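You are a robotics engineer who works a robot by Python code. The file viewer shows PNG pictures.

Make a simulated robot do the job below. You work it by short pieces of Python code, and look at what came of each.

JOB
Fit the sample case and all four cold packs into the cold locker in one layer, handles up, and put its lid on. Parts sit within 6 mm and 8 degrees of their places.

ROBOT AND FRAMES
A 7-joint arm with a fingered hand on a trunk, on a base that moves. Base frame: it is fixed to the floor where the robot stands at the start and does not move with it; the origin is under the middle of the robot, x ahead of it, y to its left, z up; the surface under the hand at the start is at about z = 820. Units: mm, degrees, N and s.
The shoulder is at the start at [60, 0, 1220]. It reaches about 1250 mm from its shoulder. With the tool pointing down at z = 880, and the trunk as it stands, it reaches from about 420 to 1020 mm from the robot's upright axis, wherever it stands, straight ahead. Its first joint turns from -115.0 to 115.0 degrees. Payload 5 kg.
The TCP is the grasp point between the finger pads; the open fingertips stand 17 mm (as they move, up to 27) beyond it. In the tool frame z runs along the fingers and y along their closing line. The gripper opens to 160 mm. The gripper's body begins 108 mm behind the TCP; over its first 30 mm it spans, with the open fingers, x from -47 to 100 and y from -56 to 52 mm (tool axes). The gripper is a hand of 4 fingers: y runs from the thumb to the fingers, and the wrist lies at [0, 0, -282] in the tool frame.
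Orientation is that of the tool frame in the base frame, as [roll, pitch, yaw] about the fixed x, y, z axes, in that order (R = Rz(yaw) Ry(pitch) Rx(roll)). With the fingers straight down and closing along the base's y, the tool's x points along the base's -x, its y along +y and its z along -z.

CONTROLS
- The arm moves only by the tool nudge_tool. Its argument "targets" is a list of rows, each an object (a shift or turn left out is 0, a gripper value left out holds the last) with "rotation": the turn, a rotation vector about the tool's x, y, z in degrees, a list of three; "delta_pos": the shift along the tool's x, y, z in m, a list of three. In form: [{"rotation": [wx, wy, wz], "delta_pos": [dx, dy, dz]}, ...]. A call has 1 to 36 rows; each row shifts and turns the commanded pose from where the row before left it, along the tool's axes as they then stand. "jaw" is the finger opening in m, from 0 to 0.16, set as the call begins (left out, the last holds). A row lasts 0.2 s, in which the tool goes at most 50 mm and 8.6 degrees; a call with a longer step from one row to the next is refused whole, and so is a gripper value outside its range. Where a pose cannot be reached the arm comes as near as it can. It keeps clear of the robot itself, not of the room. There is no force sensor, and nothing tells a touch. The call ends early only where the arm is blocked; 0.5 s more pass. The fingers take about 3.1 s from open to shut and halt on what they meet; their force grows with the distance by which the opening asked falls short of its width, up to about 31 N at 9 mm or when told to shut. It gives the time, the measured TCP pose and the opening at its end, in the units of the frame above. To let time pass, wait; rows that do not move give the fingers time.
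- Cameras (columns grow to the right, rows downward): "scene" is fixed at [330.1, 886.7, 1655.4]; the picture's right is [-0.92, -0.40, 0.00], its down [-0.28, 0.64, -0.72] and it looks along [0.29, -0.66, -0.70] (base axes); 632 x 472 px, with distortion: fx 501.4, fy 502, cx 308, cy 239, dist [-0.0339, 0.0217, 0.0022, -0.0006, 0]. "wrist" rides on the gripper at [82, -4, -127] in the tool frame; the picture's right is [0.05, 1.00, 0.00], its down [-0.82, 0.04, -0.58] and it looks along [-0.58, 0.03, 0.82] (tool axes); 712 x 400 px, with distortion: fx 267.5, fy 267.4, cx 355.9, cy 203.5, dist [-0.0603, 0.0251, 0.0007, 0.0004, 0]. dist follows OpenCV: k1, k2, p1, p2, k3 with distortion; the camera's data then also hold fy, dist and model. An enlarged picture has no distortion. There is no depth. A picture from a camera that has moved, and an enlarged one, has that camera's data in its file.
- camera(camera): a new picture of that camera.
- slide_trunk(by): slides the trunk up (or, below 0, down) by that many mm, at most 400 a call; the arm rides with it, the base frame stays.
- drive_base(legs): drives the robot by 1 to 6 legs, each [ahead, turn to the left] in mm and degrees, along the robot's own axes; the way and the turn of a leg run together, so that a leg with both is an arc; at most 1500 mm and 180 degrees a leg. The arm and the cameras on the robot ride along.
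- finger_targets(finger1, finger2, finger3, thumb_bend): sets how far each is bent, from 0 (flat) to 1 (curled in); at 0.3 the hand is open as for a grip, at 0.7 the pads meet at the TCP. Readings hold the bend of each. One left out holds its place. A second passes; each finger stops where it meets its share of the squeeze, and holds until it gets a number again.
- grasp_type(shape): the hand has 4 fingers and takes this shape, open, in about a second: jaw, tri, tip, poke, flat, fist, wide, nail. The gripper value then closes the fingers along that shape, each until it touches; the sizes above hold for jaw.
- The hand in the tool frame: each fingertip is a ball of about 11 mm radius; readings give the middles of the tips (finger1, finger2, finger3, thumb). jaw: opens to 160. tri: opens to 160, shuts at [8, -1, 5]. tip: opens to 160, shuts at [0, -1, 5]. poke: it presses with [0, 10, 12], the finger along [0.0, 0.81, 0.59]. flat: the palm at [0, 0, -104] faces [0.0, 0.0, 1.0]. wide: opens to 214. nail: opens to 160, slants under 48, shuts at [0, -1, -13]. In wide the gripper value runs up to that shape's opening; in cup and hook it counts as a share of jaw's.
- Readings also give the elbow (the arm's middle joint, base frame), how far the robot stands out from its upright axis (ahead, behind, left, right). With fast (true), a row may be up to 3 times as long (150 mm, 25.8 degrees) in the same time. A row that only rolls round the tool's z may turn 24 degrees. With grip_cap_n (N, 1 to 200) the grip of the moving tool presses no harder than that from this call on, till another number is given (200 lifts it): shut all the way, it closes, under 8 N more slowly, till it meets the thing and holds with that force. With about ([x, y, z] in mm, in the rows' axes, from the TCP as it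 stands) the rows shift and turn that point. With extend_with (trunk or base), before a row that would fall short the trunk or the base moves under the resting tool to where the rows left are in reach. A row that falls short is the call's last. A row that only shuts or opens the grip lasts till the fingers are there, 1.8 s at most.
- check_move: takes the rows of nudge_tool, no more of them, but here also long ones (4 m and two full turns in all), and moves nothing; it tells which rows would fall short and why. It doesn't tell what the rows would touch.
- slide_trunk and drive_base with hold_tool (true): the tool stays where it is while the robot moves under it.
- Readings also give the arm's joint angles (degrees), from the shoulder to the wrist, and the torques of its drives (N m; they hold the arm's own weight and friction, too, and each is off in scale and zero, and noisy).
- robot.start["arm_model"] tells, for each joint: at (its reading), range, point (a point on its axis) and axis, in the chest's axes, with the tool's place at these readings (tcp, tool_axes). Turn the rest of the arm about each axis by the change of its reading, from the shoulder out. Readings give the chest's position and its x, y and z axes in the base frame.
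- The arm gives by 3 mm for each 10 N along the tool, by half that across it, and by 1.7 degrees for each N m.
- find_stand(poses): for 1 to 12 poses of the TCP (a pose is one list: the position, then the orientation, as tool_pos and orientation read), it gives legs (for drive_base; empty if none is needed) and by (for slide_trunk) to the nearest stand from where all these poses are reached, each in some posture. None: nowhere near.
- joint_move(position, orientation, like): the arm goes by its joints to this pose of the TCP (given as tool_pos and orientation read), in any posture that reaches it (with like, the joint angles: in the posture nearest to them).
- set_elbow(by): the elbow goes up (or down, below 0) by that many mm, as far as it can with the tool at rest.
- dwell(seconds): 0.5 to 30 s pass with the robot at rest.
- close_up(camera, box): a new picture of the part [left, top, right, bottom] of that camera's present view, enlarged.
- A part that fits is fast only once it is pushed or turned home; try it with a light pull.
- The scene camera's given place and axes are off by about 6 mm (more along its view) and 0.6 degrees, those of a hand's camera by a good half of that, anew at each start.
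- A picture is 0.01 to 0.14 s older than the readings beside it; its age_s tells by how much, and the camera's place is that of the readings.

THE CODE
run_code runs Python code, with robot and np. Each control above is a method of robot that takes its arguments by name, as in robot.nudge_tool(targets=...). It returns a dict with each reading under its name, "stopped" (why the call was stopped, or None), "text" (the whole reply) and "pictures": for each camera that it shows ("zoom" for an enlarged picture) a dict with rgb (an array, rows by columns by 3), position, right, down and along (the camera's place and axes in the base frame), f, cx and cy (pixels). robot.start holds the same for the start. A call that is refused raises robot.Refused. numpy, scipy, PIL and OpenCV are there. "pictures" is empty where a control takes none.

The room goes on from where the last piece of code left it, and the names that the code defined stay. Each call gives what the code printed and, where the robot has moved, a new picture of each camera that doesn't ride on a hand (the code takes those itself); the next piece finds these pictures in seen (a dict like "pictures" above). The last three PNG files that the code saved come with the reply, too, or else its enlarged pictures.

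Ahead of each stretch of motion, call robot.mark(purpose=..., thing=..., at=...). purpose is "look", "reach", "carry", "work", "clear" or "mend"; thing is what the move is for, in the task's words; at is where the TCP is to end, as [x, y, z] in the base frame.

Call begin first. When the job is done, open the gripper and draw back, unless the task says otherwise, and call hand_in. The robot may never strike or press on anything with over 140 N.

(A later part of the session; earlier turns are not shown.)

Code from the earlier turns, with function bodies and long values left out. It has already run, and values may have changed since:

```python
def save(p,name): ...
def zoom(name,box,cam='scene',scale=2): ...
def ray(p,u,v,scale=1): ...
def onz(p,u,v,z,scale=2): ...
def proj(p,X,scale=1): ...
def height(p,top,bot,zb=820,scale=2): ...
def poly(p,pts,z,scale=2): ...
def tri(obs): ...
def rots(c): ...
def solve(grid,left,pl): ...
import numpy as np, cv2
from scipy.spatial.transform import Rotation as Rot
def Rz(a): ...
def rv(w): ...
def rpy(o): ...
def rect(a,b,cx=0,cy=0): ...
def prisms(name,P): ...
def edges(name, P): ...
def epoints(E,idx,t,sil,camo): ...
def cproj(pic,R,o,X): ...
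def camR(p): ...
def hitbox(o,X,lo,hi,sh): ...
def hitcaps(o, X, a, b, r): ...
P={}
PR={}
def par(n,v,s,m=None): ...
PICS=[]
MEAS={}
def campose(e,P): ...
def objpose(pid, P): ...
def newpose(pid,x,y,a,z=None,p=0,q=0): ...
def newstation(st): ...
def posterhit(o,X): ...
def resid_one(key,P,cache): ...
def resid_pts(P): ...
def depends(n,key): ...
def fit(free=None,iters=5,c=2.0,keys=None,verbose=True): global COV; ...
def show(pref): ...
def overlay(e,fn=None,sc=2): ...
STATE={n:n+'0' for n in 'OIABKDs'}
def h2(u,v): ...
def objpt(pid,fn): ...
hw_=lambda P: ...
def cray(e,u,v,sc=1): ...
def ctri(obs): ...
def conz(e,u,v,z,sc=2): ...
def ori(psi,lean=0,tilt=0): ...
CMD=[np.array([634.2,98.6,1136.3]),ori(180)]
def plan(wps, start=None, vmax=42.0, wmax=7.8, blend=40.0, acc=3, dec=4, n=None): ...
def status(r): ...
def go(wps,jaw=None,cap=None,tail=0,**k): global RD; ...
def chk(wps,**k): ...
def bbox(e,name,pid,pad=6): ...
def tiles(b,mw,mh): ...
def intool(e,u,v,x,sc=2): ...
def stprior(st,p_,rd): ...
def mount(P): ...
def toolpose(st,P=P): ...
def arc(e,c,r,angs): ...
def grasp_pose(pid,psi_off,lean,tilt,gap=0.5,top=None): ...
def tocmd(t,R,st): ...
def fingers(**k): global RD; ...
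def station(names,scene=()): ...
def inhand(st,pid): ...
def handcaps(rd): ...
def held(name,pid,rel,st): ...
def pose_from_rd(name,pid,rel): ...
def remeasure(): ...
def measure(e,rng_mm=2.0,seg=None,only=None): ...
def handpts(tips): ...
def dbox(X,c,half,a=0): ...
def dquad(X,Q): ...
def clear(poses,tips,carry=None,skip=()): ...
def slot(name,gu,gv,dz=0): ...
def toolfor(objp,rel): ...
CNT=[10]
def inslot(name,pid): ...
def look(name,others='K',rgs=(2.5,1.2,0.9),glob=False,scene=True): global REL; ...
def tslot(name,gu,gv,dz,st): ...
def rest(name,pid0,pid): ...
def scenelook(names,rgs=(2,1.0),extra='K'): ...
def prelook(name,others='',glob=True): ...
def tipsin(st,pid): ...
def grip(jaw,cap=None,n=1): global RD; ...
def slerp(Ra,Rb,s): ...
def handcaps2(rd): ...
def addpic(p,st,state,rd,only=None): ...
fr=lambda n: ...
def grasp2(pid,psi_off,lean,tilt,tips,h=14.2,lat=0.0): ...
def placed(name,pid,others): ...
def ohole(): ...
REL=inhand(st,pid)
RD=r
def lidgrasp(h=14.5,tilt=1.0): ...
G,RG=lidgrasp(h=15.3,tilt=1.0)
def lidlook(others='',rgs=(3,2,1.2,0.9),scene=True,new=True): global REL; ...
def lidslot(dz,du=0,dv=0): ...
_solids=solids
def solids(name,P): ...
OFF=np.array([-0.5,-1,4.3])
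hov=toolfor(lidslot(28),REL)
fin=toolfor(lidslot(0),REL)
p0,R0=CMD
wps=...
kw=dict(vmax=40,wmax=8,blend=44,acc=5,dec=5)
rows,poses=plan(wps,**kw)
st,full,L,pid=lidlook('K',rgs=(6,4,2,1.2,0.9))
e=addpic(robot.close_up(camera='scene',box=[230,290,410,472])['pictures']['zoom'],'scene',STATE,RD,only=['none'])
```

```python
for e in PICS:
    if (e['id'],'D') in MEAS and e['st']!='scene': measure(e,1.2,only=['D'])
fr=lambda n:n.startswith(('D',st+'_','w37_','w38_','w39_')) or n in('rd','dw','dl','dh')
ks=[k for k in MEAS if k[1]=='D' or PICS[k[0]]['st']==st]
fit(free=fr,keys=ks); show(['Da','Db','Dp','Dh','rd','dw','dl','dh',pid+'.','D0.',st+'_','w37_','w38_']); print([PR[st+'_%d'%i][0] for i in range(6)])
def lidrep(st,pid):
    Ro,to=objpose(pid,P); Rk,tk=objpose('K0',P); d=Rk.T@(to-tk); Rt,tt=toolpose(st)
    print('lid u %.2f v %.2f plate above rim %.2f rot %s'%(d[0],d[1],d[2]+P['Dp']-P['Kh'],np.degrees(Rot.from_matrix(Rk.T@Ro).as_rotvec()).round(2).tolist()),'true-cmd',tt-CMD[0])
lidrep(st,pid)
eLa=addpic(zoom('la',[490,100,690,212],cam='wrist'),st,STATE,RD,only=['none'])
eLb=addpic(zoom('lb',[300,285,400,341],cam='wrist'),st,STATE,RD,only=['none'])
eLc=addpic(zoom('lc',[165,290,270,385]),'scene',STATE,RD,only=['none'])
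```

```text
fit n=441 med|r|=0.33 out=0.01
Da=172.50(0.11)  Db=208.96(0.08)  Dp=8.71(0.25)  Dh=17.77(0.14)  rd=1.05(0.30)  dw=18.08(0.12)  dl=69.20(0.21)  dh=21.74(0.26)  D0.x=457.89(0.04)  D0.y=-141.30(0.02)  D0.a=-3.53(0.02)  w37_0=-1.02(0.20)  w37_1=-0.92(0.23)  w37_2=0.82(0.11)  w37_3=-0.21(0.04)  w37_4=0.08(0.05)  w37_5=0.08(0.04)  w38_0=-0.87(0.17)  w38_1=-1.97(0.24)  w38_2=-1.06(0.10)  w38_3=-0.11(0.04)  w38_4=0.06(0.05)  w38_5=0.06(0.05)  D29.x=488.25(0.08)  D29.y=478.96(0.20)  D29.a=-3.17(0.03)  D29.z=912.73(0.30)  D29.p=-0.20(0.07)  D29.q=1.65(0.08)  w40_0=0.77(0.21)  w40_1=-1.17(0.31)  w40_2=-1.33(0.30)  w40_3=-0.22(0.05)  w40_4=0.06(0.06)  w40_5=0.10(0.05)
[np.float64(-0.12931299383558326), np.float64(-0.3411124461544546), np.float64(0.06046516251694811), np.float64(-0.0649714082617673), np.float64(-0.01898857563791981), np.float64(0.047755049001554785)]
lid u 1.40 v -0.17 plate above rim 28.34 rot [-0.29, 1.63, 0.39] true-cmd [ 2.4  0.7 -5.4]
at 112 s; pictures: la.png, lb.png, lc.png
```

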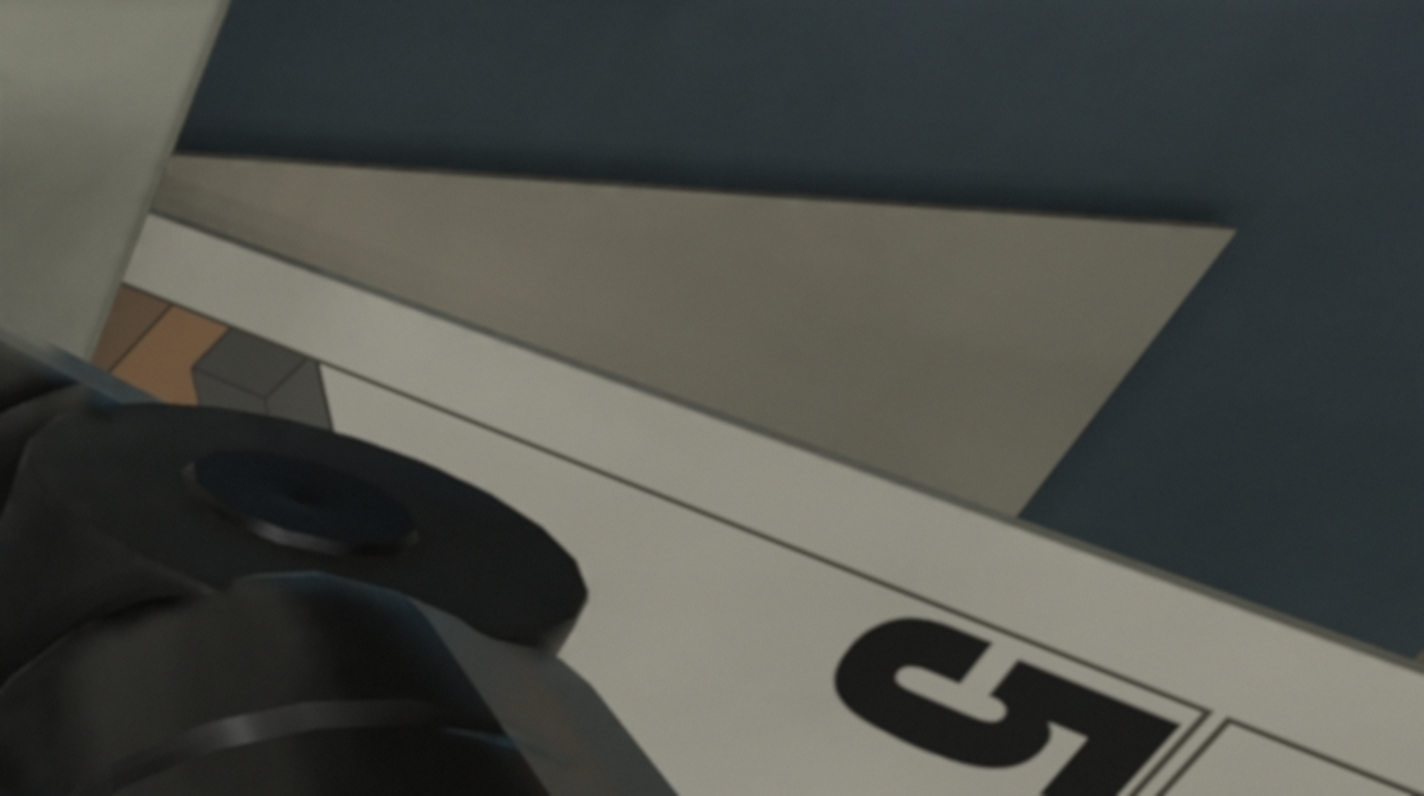

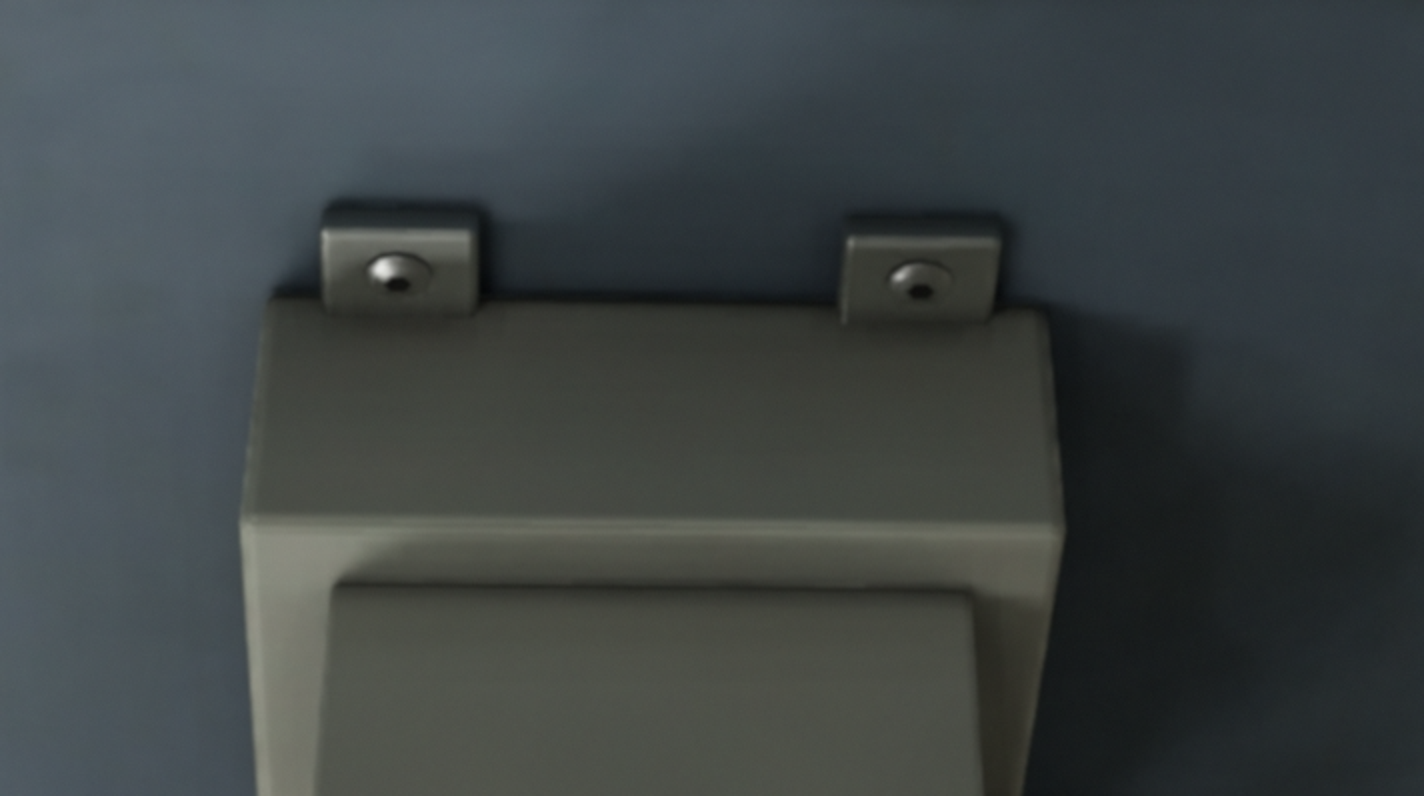

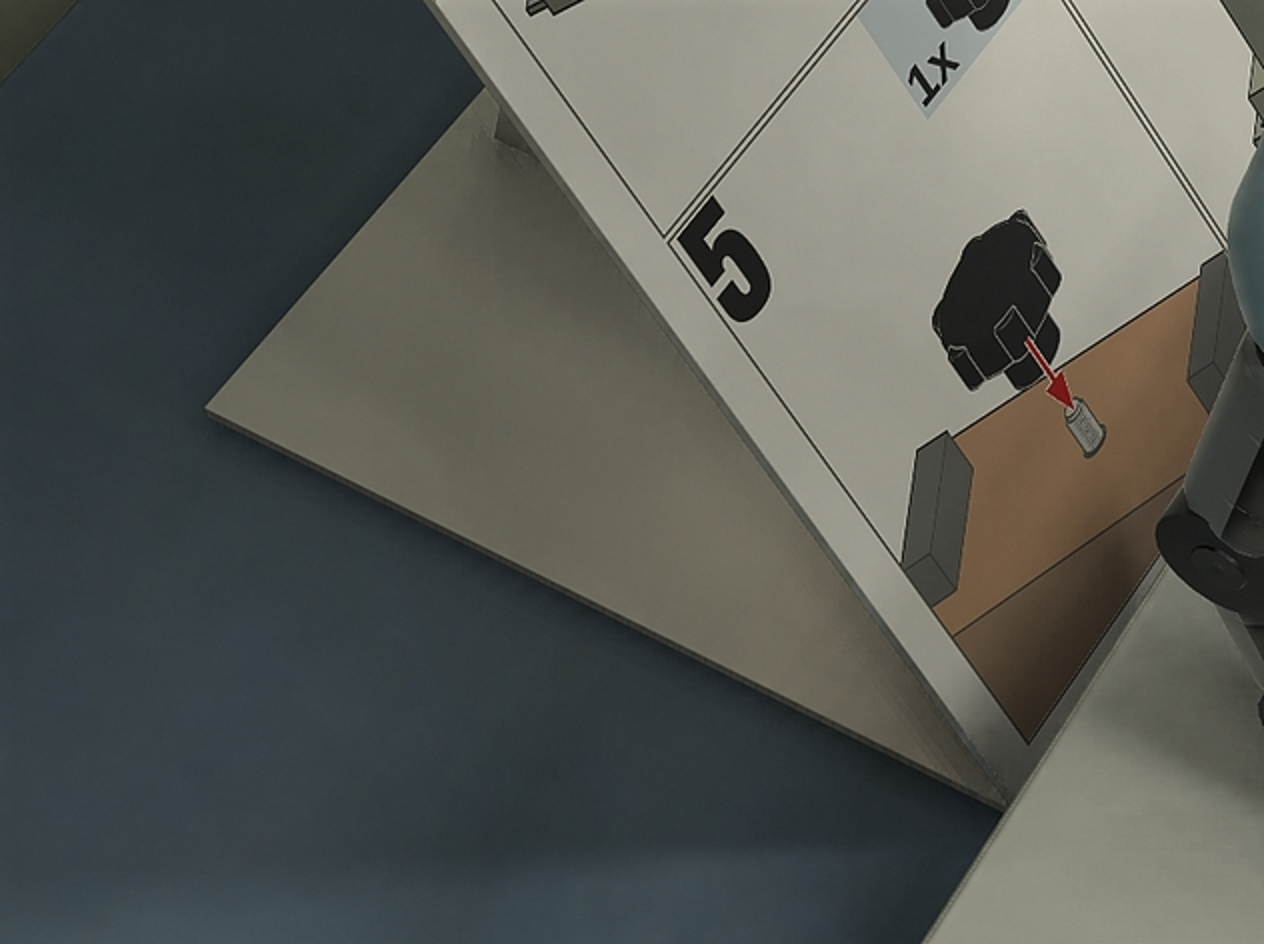

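```python
print(st,pid)
REL=inhand(st,pid)
lidrep(st,pid)
print(CMD)
for dz in (28,12,0):
    print(dz,tocmd(*toolfor(lidslot(dz),REL),st))
```

```text
w40 D29
lid u 1.40 v -0.17 plate above rim 28.34 rot [-0.29, 1.63, 0.39] true-cmd [ 2.4  0.7 -5.4]
[array([486.3, 477.6, 956.7]), array([[ 0.1,  1. ,  0. ],
       [ 1. , -0.1, -0. ],
       [-0. ,  0. , -1. ]])]
28 (array([483.8, 477.7, 956.3]), array([[ 0.1,  1. ,  0. ],
       [ 1. , -0.1,  0. ],
       [ 0. ,  0. , -1. ]]))
12 (array([483.8, 477.7, 940.3]), array([[ 0.1,  1. ,  0. ],
       [ 1. , -0.1,  0. ],
       [ 0. ,  0. , -1. ]]))
0 (array([483.8, 477.7, 928.3]), array([[ 0.1,  1. ,  0. ],
       [ 1. , -0.1,  0. ],
       [ 0. ,  0. , -1. ]]))
at 112 s; pictures: none, as the robot has not moved
```

```python
np.set_printoptions(precision=2,suppress=True)
go([tocmd(*toolfor(lidslot(12),REL),st)],vmax=7,acc=2,dec=3)
st,full,L,pid=lidlook('K')
e=zoom('z1',[230,290,410,472],'scene')
```

```text
rows 5
t 113.4 pos [486.2, 479.4, 936.6] err [ 2.36  1.66 -3.71] rot err [-0.17, 0.16, 0.42] open 14.2 stopped None
  tips [[30.4, 16.2, 5.4], [-0.2, 15.8, 5.0], [-30.2, 16.8, 6.3], [0.5, -17.8, 3.0]] bend [0.67, 0.67, 0.67, 0.66]
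  q [-48.7, 39.1, 0.8, 108.4, -5.1, 30.9, 57.9] tq [-1.14, -36.06, 0.57, -10.08, -0.05, -0.38, -0.18] elbow [287.9, 263.3, 1581.3] chest [-0.2, 0.5, 1223.6]
[]
fit n=144 med|r|=0.43 out=0.01
D30.x=486.68(0.05)  D30.y=478.94(0.12)  D30.a=-3.70(0.03)  D30.z=897.22(0.20)  D30.p=-0.29(0.06)  D30.q=0.36(0.07)  w41_0=0.38(0.20)  w41_1=-1.19(0.30)  w41_2=-0.92(0.24)  w41_3=-0.23(0.05)  w41_4=0.07(0.06)  w41_5=0.07(0.05)
lid u -0.16 v -0.28 plate above rim 12.83 rot [-0.31, 0.34, -0.15]
true-cmd [ 2.54  0.64 -4.51] tips [array([16.28, 29.47, 16.4 ]), array([15.55, -1.13, 16.62]), array([ 16.31, -31.13,  15.22]), array([-18.1 ,  -0.09,  16.9 ])]
at 113 s; pictures: scene, z1.png
```

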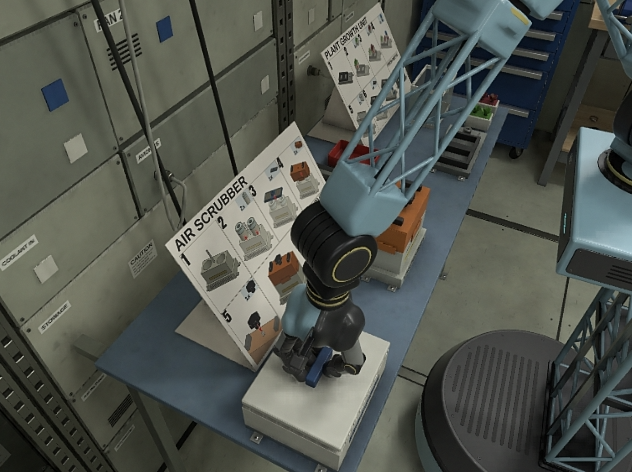

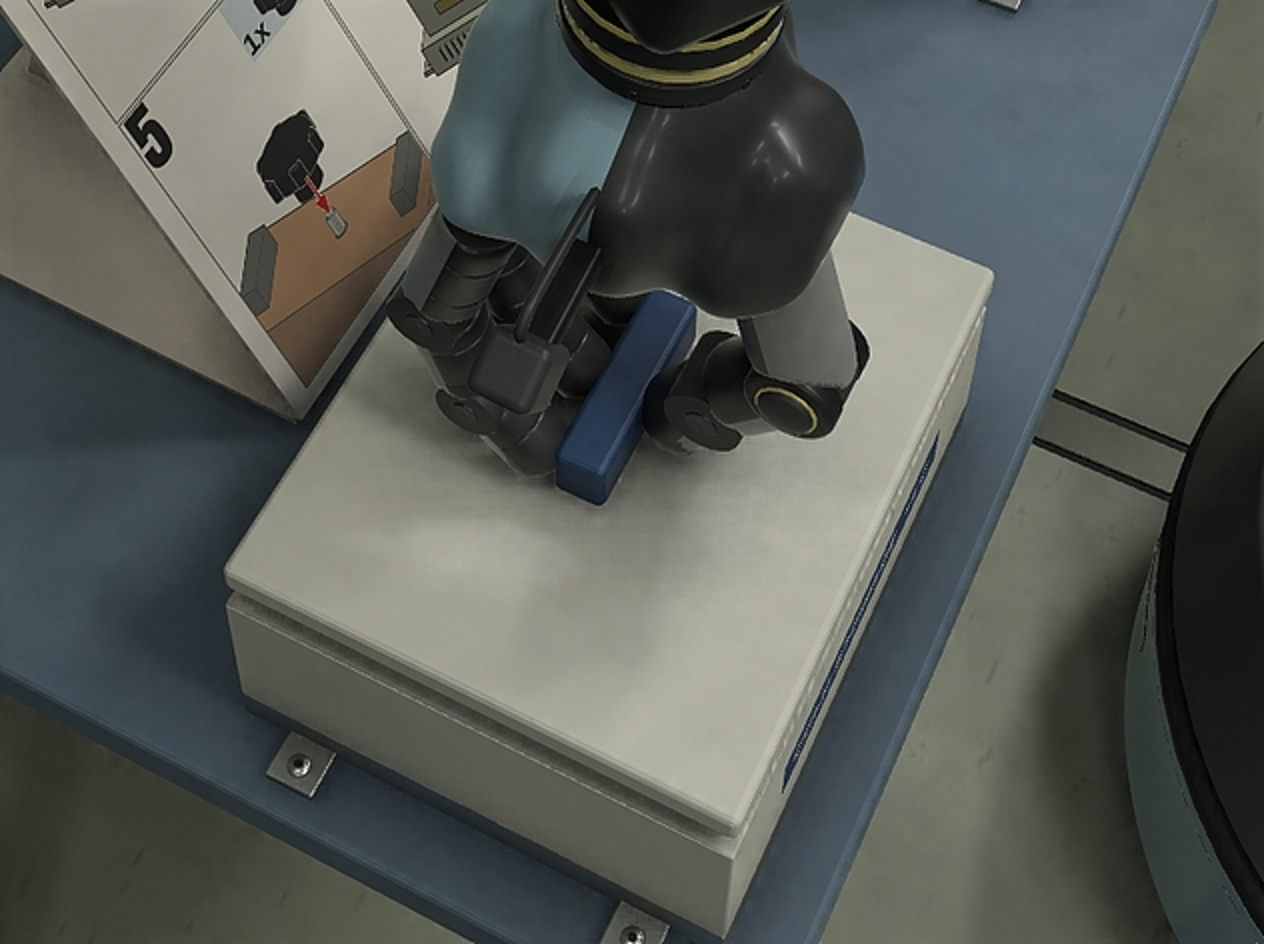

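```python
go([tocmd(*toolfor(lidslot(-0.5),REL),st)],vmax=4,acc=2,dec=2)
st,full,L,pid=lidlook('K')
e=zoom('z1',[230,290,410,472],'scene')
```

```text
rows 6
t 114.8 pos [486.4, 480.0, 924.5] err [ 2.62  2.18 -2.48] rot err [-0.39, 0.11, 0.17] open 14.3 stopped None
  tips [[30.4, 16.2, 5.4], [-0.2, 15.8, 5.0], [-30.2, 16.8, 6.3], [0.5, -17.8, 3.0]] bend [0.67, 0.67, 0.67, 0.66]
  q [-49.1, 40.2, 0.4, 108.5, -5.3, 29.3, 58.3] tq [-1.36, -30.7, 0.73, -7.9, 0.04, -0.55, -0.17] elbow [290.8, 271.0, 1575.3] chest [-0.7, 0.0, 1223.8]
[]
fit n=150 med|r|=0.34 out=0.01
D31.x=487.07(0.05)  D31.y=479.51(0.11)  D31.a=-3.61(0.03)  D31.z=885.92(0.20)  D31.p=-0.16(0.05)  D31.q=0.20(0.07)  w42_0=1.36(0.19)  w42_1=0.25(0.23)  w42_2=-0.72(0.24)  w42_3=-0.24(0.05)  w42_4=0.17(0.06)  w42_5=0.04(0.05)
lid u 0.19 v 0.31 plate above rim 1.53 rot [-0.17, 0.19, -0.06]
true-cmd [ 2.79  1.26 -2.72] tips [array([16.25, 29.65, 16.28]), array([15.47, -0.94, 16.49]), array([ 16.19, -30.94,  15.08]), array([-18.18,   0.16,  16.54])]
at 115 s; pictures: scene, z1.png
```

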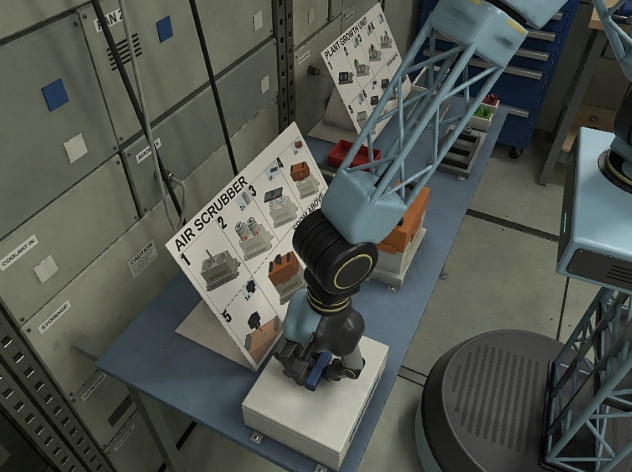

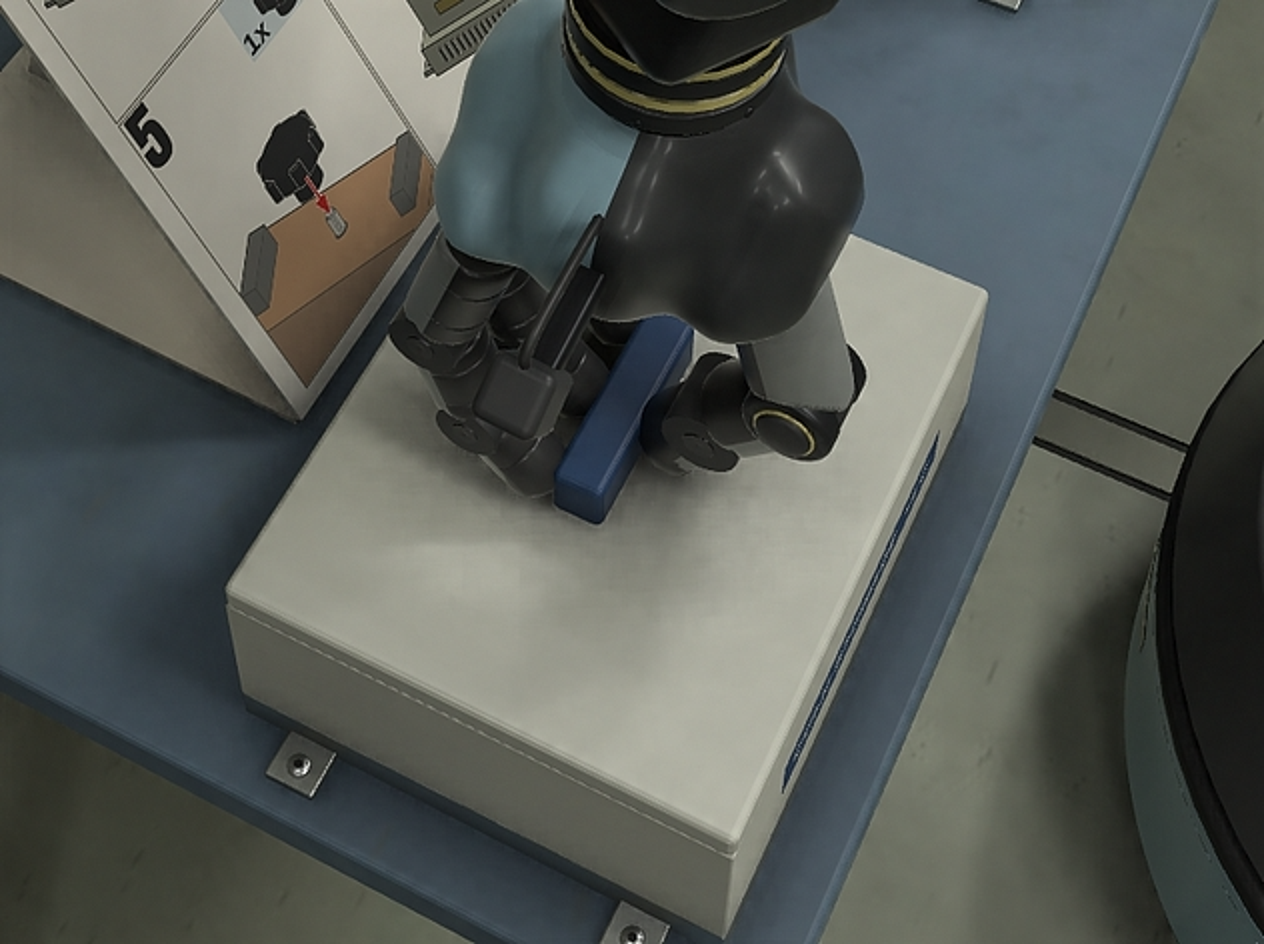

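```python
robot.mark(purpose='work',thing='lid',at=[486.4,480.0,923.0])
za=zoom('za',[255,385,355,472],'scene')
go([(CMD[0]+np.array([0,0,-7.0]),CMD[1])],vmax=3,acc=2,dec=2)
st,full,L,pid=lidlook('K')
zb=zoom('zb',[255,385,355,472],'scene')
```

```text
rows 5
t 116.2 pos [486.1, 480.0, 924.0] err [2.32 2.18 4.02] rot err [0.09, -0.12, 0.27] open 14.7 stopped None
  tips [[30.4, 16.2, 5.4], [-0.2, 15.8, 5.0], [-30.2, 16.8, 6.3], [0.5, -17.8, 3.0]] bend [0.67, 0.67, 0.67, 0.66]
  q [-49.0, 40.1, 0.4, 108.7, -5.3, 28.8, 58.2] tq [-2.16, -24.28, 1.38, -4.69, 0.17, -0.4, -0.17] elbow [293.4, 268.6, 1573.2] chest [-0.7, -0.8, 1223.7]
[]
fit n=150 med|r|=0.43 out=0.03
D32.x=486.93(0.05)  D32.y=480.03(0.13)  D32.a=-3.57(0.03)  D32.z=886.55(0.22)  D32.p=0.05(0.06)  D32.q=0.38(0.07)  w43_0=-0.12(0.19)  w43_1=-0.65(0.23)  w43_2=-1.69(0.25)  w43_3=-0.24(0.05)  w43_4=0.17(0.06)  w43_5=0.05(0.05)
lid u 0.02 v 0.82 plate above rim 2.16 rot [0.03, 0.38, -0.01]
true-cmd [2.38 1.62 4.32] tips [array([15.84, 29.64, 15.87]), array([15.09, -0.96, 15.96]), array([ 15.84, -30.95,  14.44]), array([-18.56,   0.11,  15.89])]
at 116 s; pictures: scene, za.png, zb.png
```

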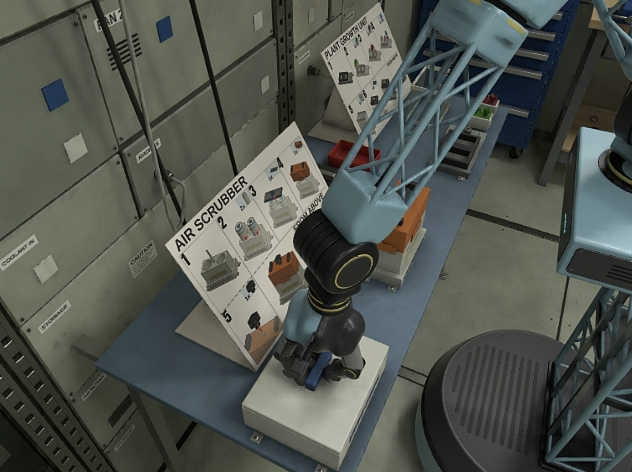

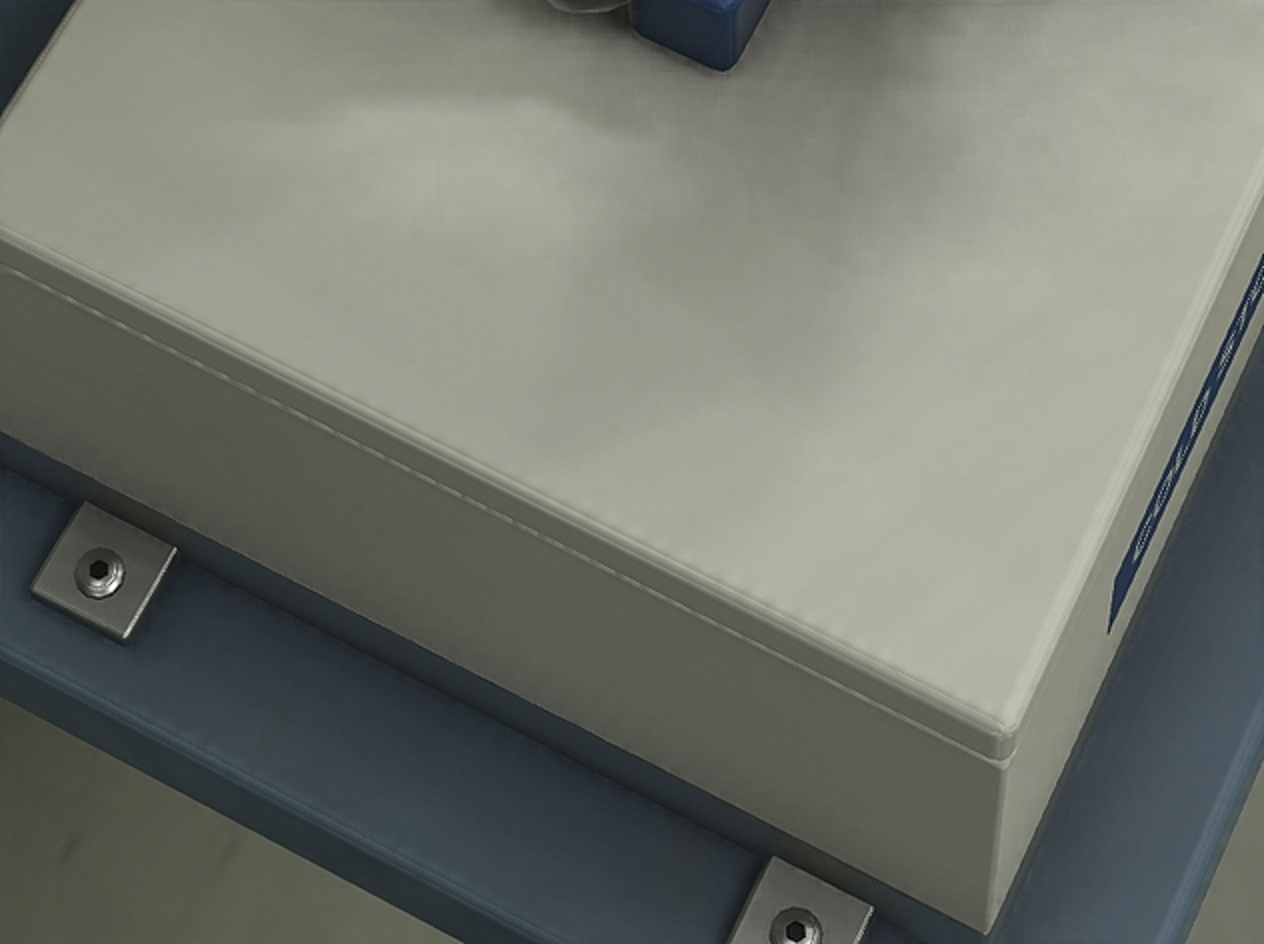

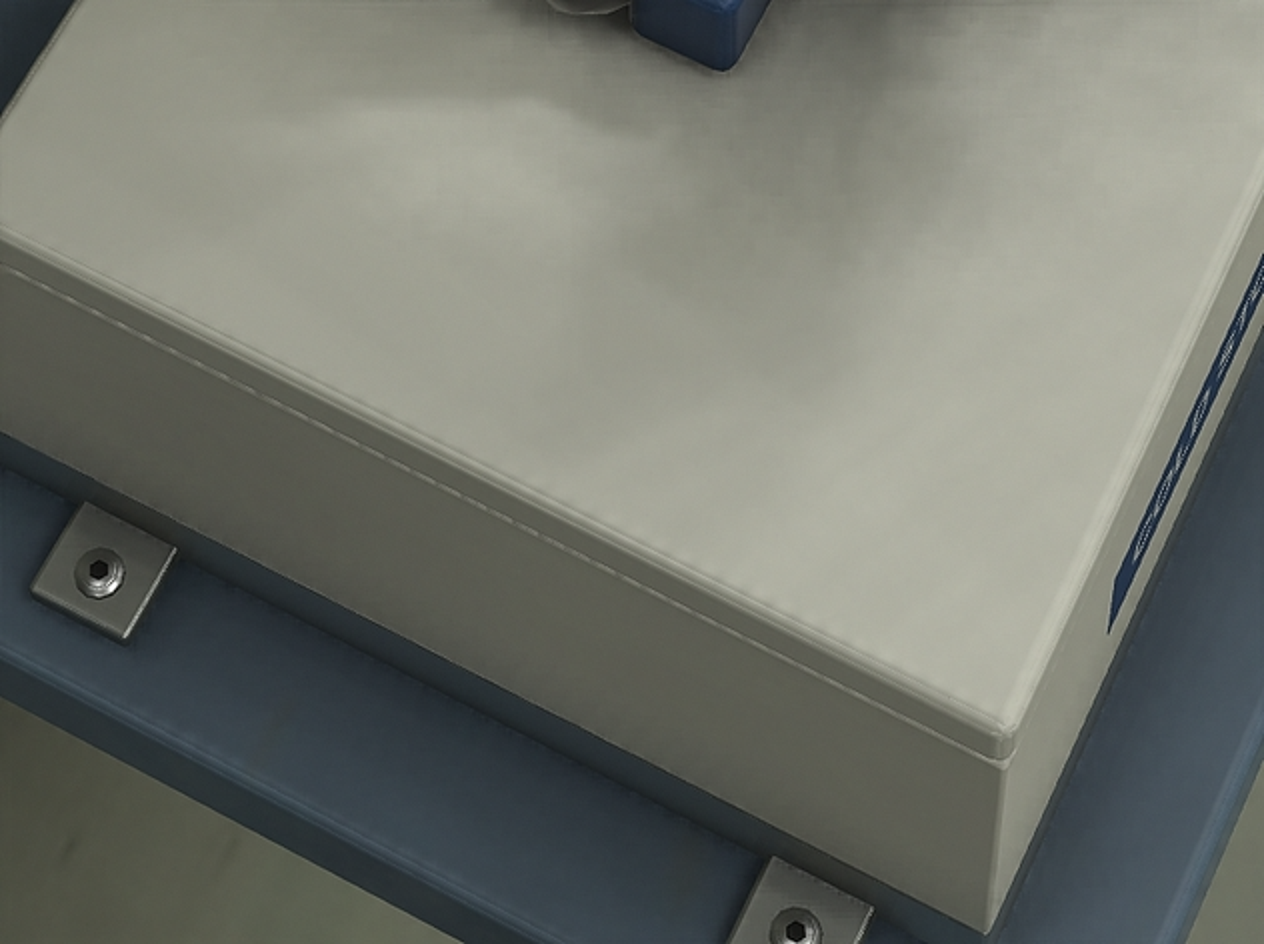

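```python
zc=zoom('zc',[318,445,358,472],'scene')
zd=zoom('zd',[232,388,272,428],'scene')
print({k:round(v,2) for k,v in P.items() if k[0] in 'KD' and '.' not in k})
print({k:round(v,2) for k,v in P.items() if k.startswith('K0.')})
overlay(zc,'o1.png')
```

```text
{'Ka': np.float64(145.52), 'Kb': np.float64(181.6), 'Kt': np.float64(13.82), 'Kf': np.float64(13.93), 'Kh': np.float64(73.25), 'Da': np.float64(172.5), 'Db': np.float64(208.96), 'Dp': np.float64(8.71), 'Dh': np.float64(17.77)}
{'K0.x': np.float64(486.86), 'K0.y': np.float64(479.21), 'K0.a': np.float64(-3.56)}
Traceback (most recent call last):
  File "code80", line 5, in <module>
    overlay(zc,'o1.png')
    ~~~~~~~^^^^^^^^^^^^^
KeyError: 'pic'
at 116 s; pictures: zc.png, zd.png
```

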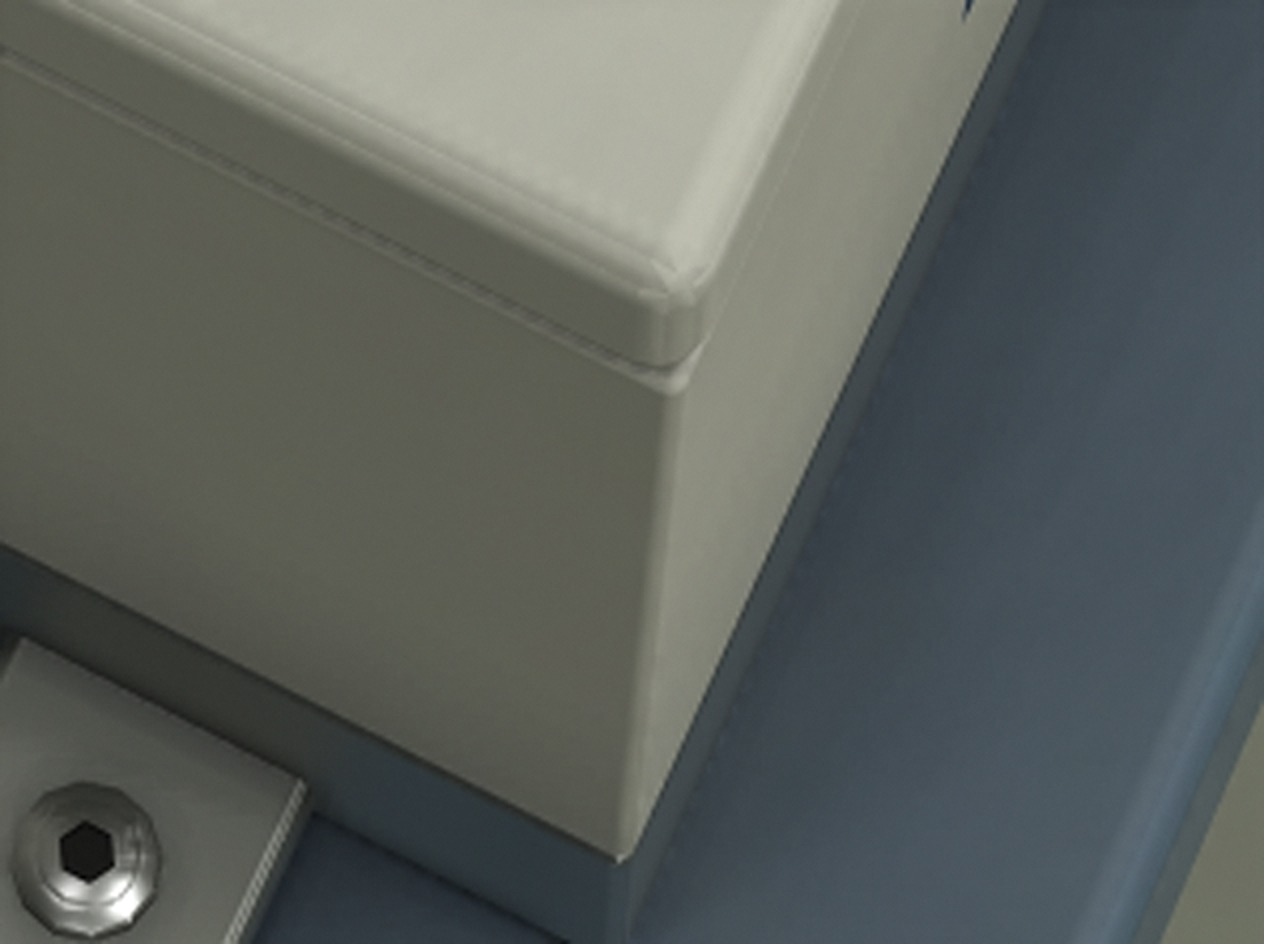

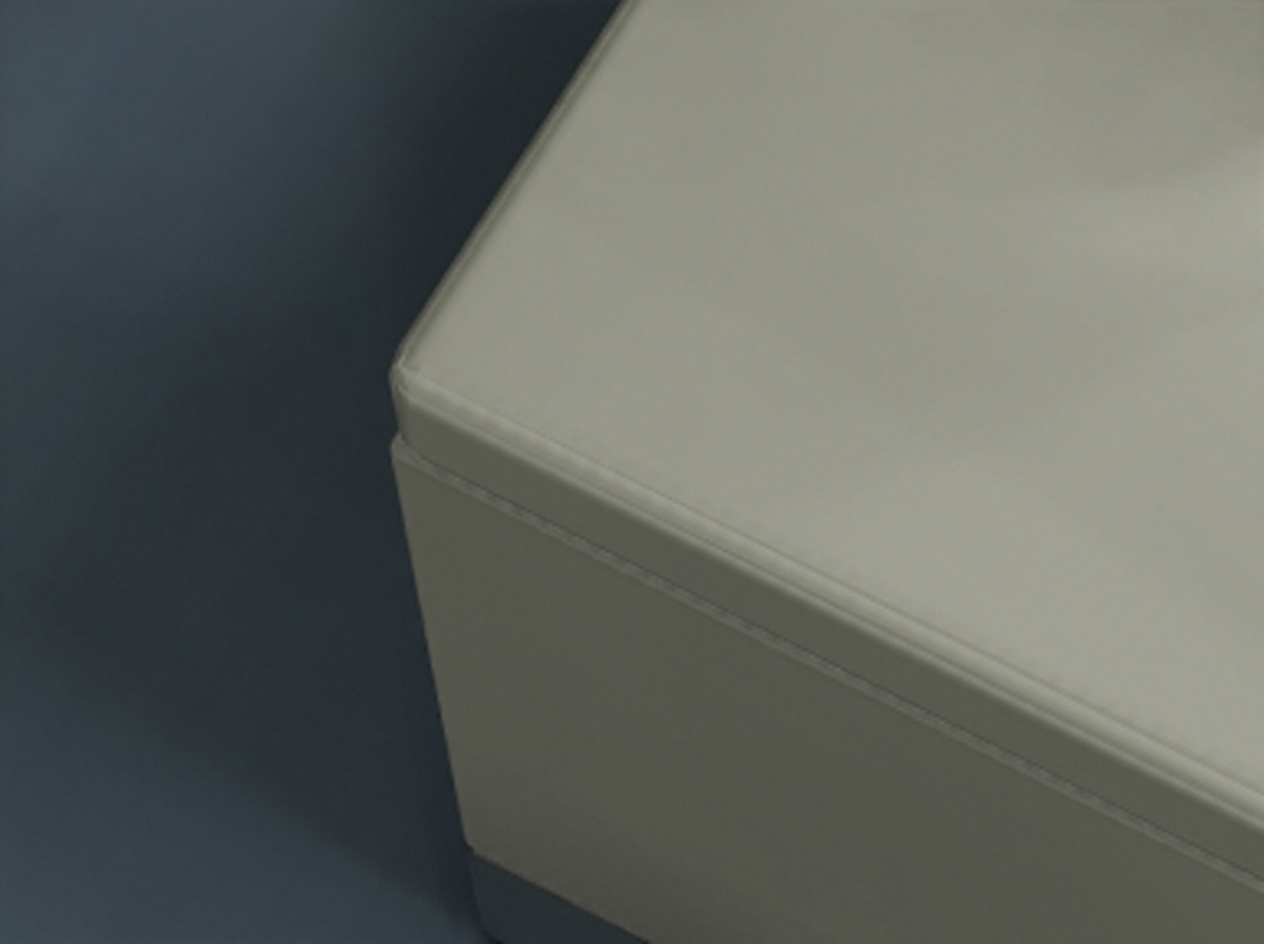

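```python
p0,R0=CMD[0].copy(),CMD[1].copy()
steps=[(0,4),(0,4),(0,0.5),(0,2.5),(0,7),(0,14),(-3,24),(-8,30),(-10,28),(-7,18),(-2,7)]
d=np.array([[a,0,b] for a,b in steps],float)
end=p0+d.sum(0)
robot.mark(purpose='clear',thing='lid',at=[float(x) for x in (end+[2,2,-4]).round(0)])
rows=[dict(rotation=[0,0,0],delta_pos=(R0.T@x/1000).tolist()) for x in d]
print(robot.check_move(targets=rows)['text'][:300])
r=robot.nudge_tool(targets=rows,jaw=0.05); CMD[0]=end; RD=r; status(r)
zf=zoom('zf',[230,290,410,472],'scene')
w=robot.camera(camera='wrist')['pictures']['wrist']
from PIL import Image
Image.fromarray(w['rgb']).save('wf.png')
```

```text
every row is in reach
fingertips at the last pose, as now bent (base frame): [[474.0, 508.0, 1050.0], [472.0, 478.0, 1051.0], [470.0, 448.0, 1049.0], [437.0, 480.0, 1051.0]]
t 118.8 pos [454.2, 478.3, 1053.3] err [ 0.42  0.48 -5.68] rot err [-0.1, -0.01, 0.17] open 49.2 stopped None
  tips [[30.4, 36.3, 6.6], [-0.6, 35.0, 6.1], [-29.8, 35.7, 6.1], [-0.1, -37.3, 3.5]] bend [0.57, 0.58, 0.57, 0.58]
  q [-50.8, 27.3, 0.9, 110.6, -4.4, 40.0, 59.2] tq [-0.3, -30.5, 0.85, -11.88, 0.0, -0.22, -0.25] elbow [229.5, 206.8, 1641.6] chest [0.7, 1.7, 1223.3]
at 119 s; pictures: scene, zf.png, wf.png
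```

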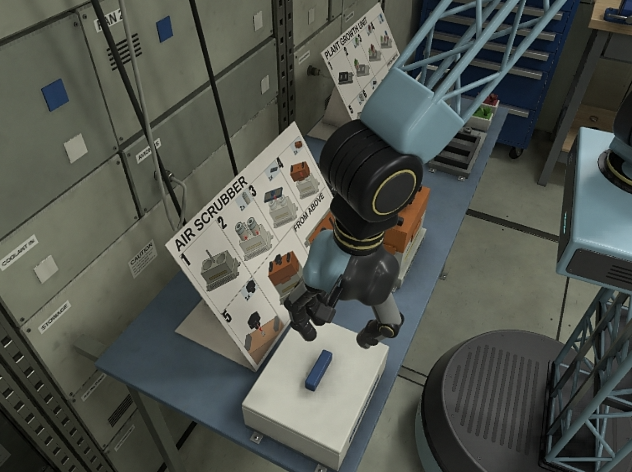

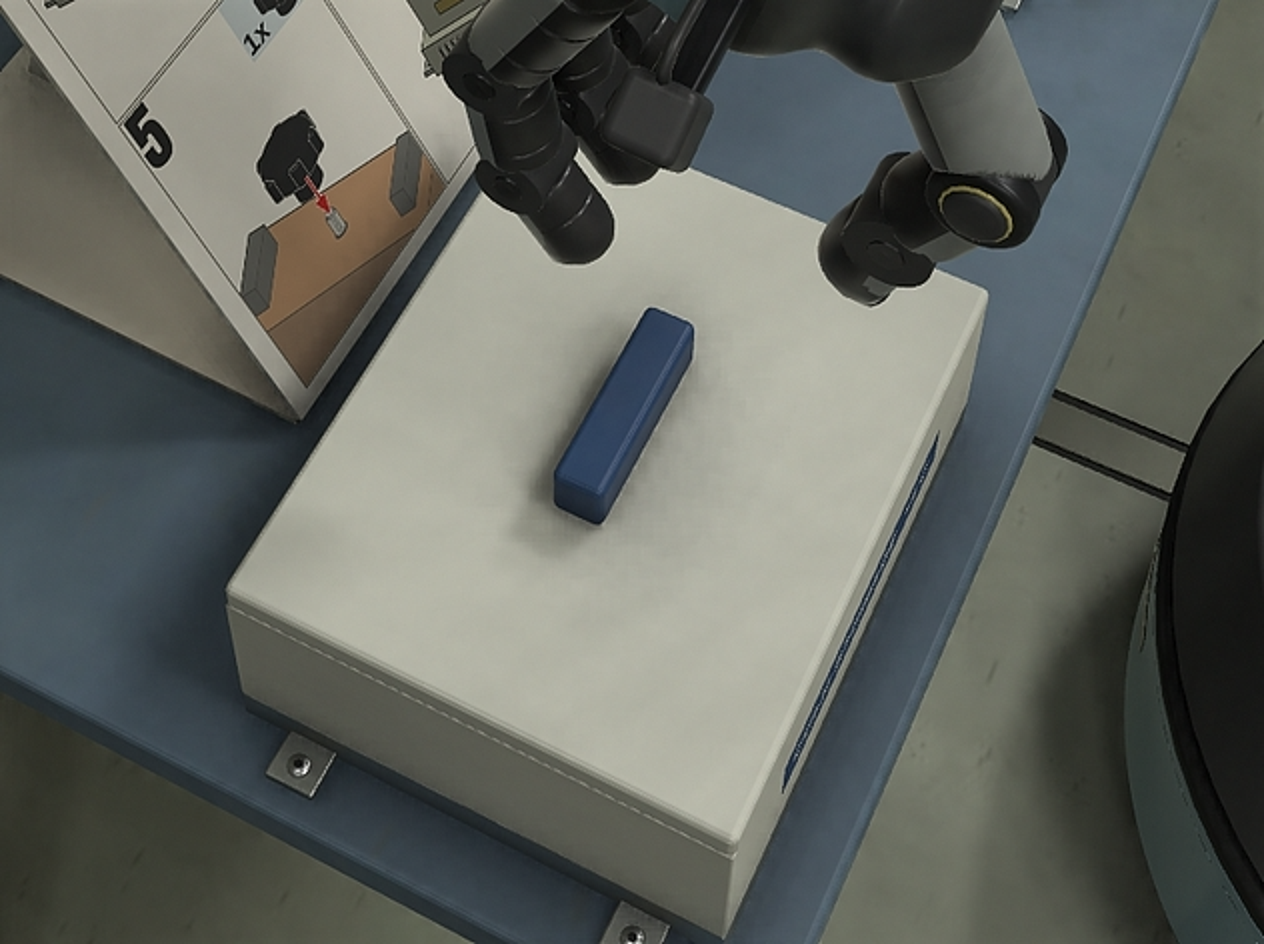

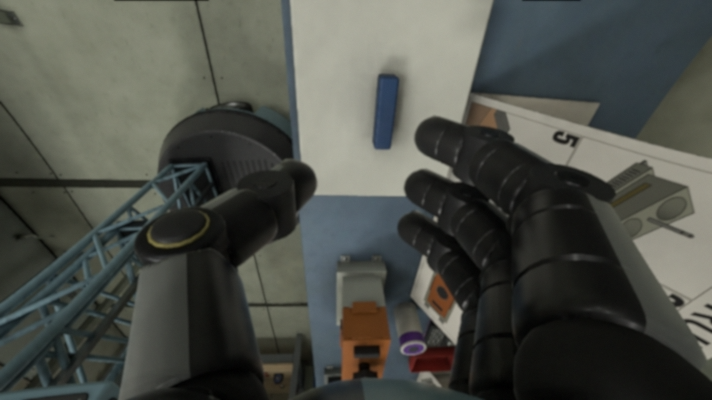

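```python
a=robot.start['pictures']['scene']['rgb']; b=robot.camera(camera='scene')['pictures']['scene']['rgb']
Image.fromarray(np.hstack([a,b])).resize((1896,708)).save('cmp.png')
zg=zoom('zg',[318,445,358,472],'scene')
print('corner diff vs pressed',np.abs(zg['rgb'].astype(float)-zc['rgb']).mean())
```

```text
corner diff vs pressed 1.7373205410140886
at 119 s; pictures: cmp.png, zg.png
```

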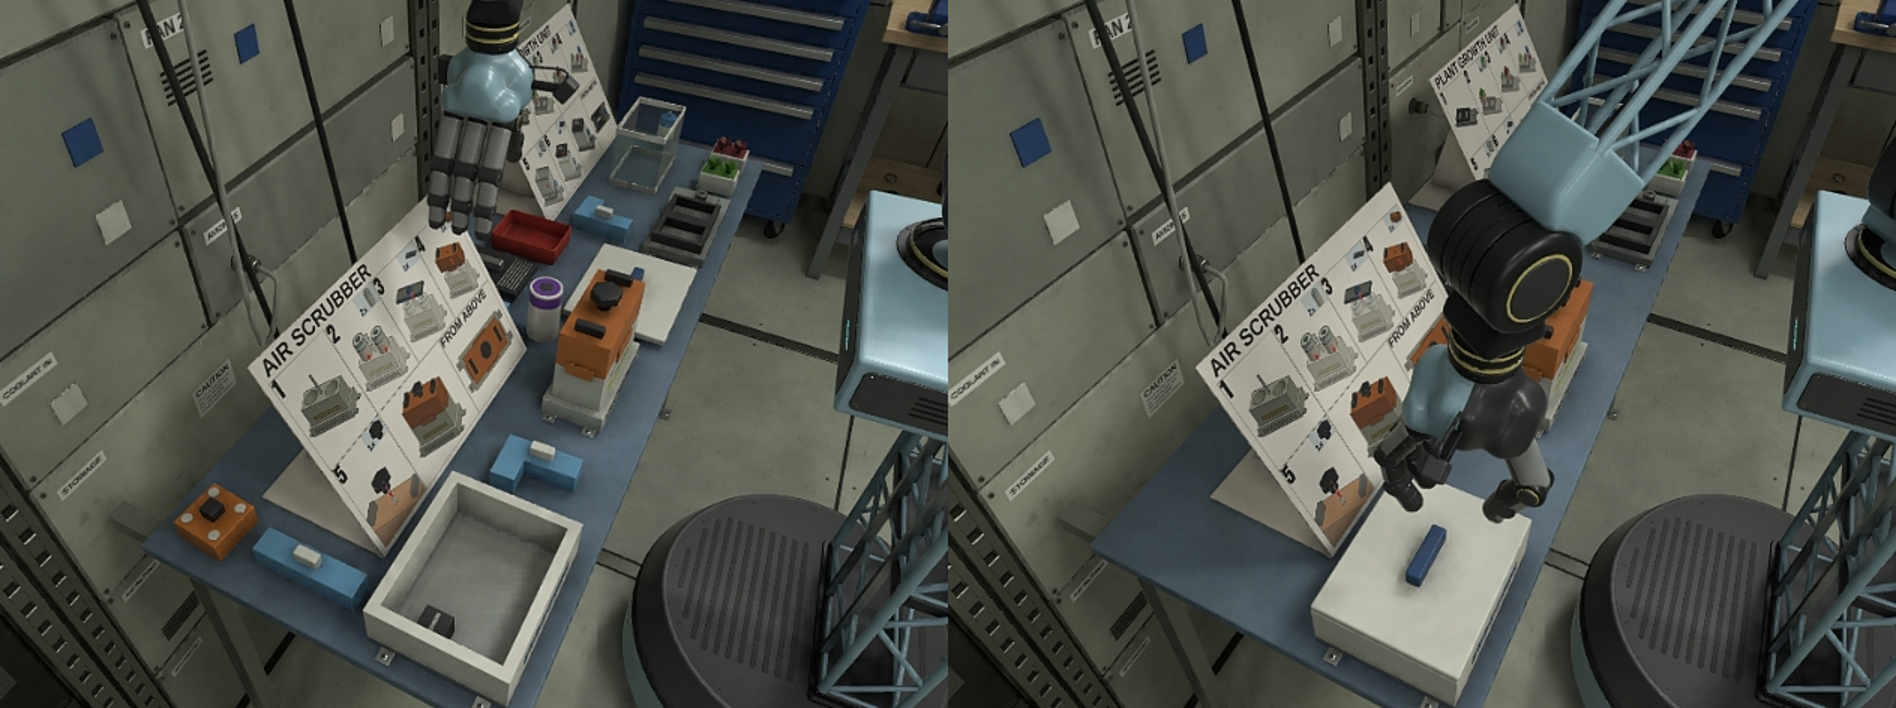

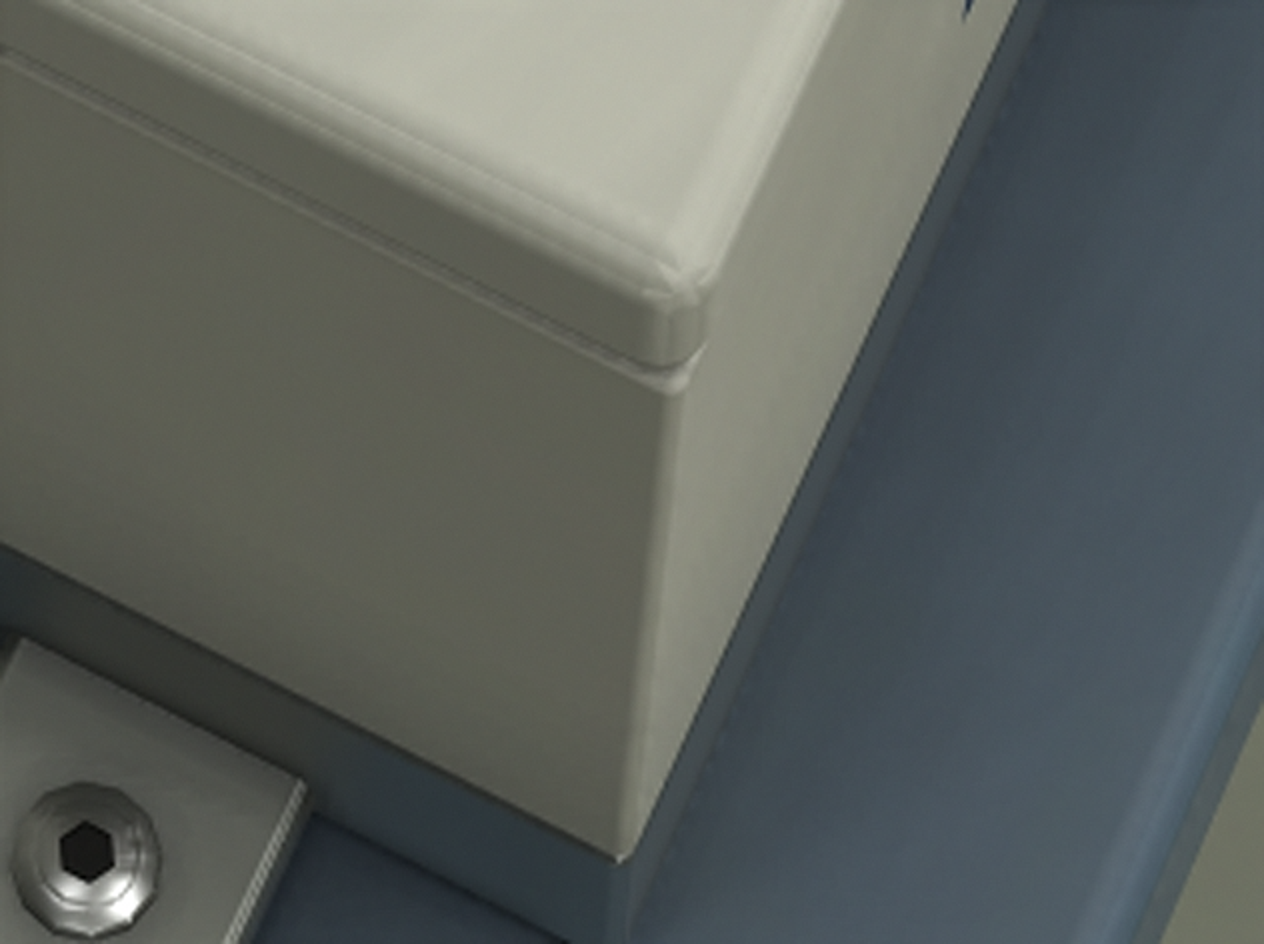

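Request:
hand_in()

```text
Handed in.
```

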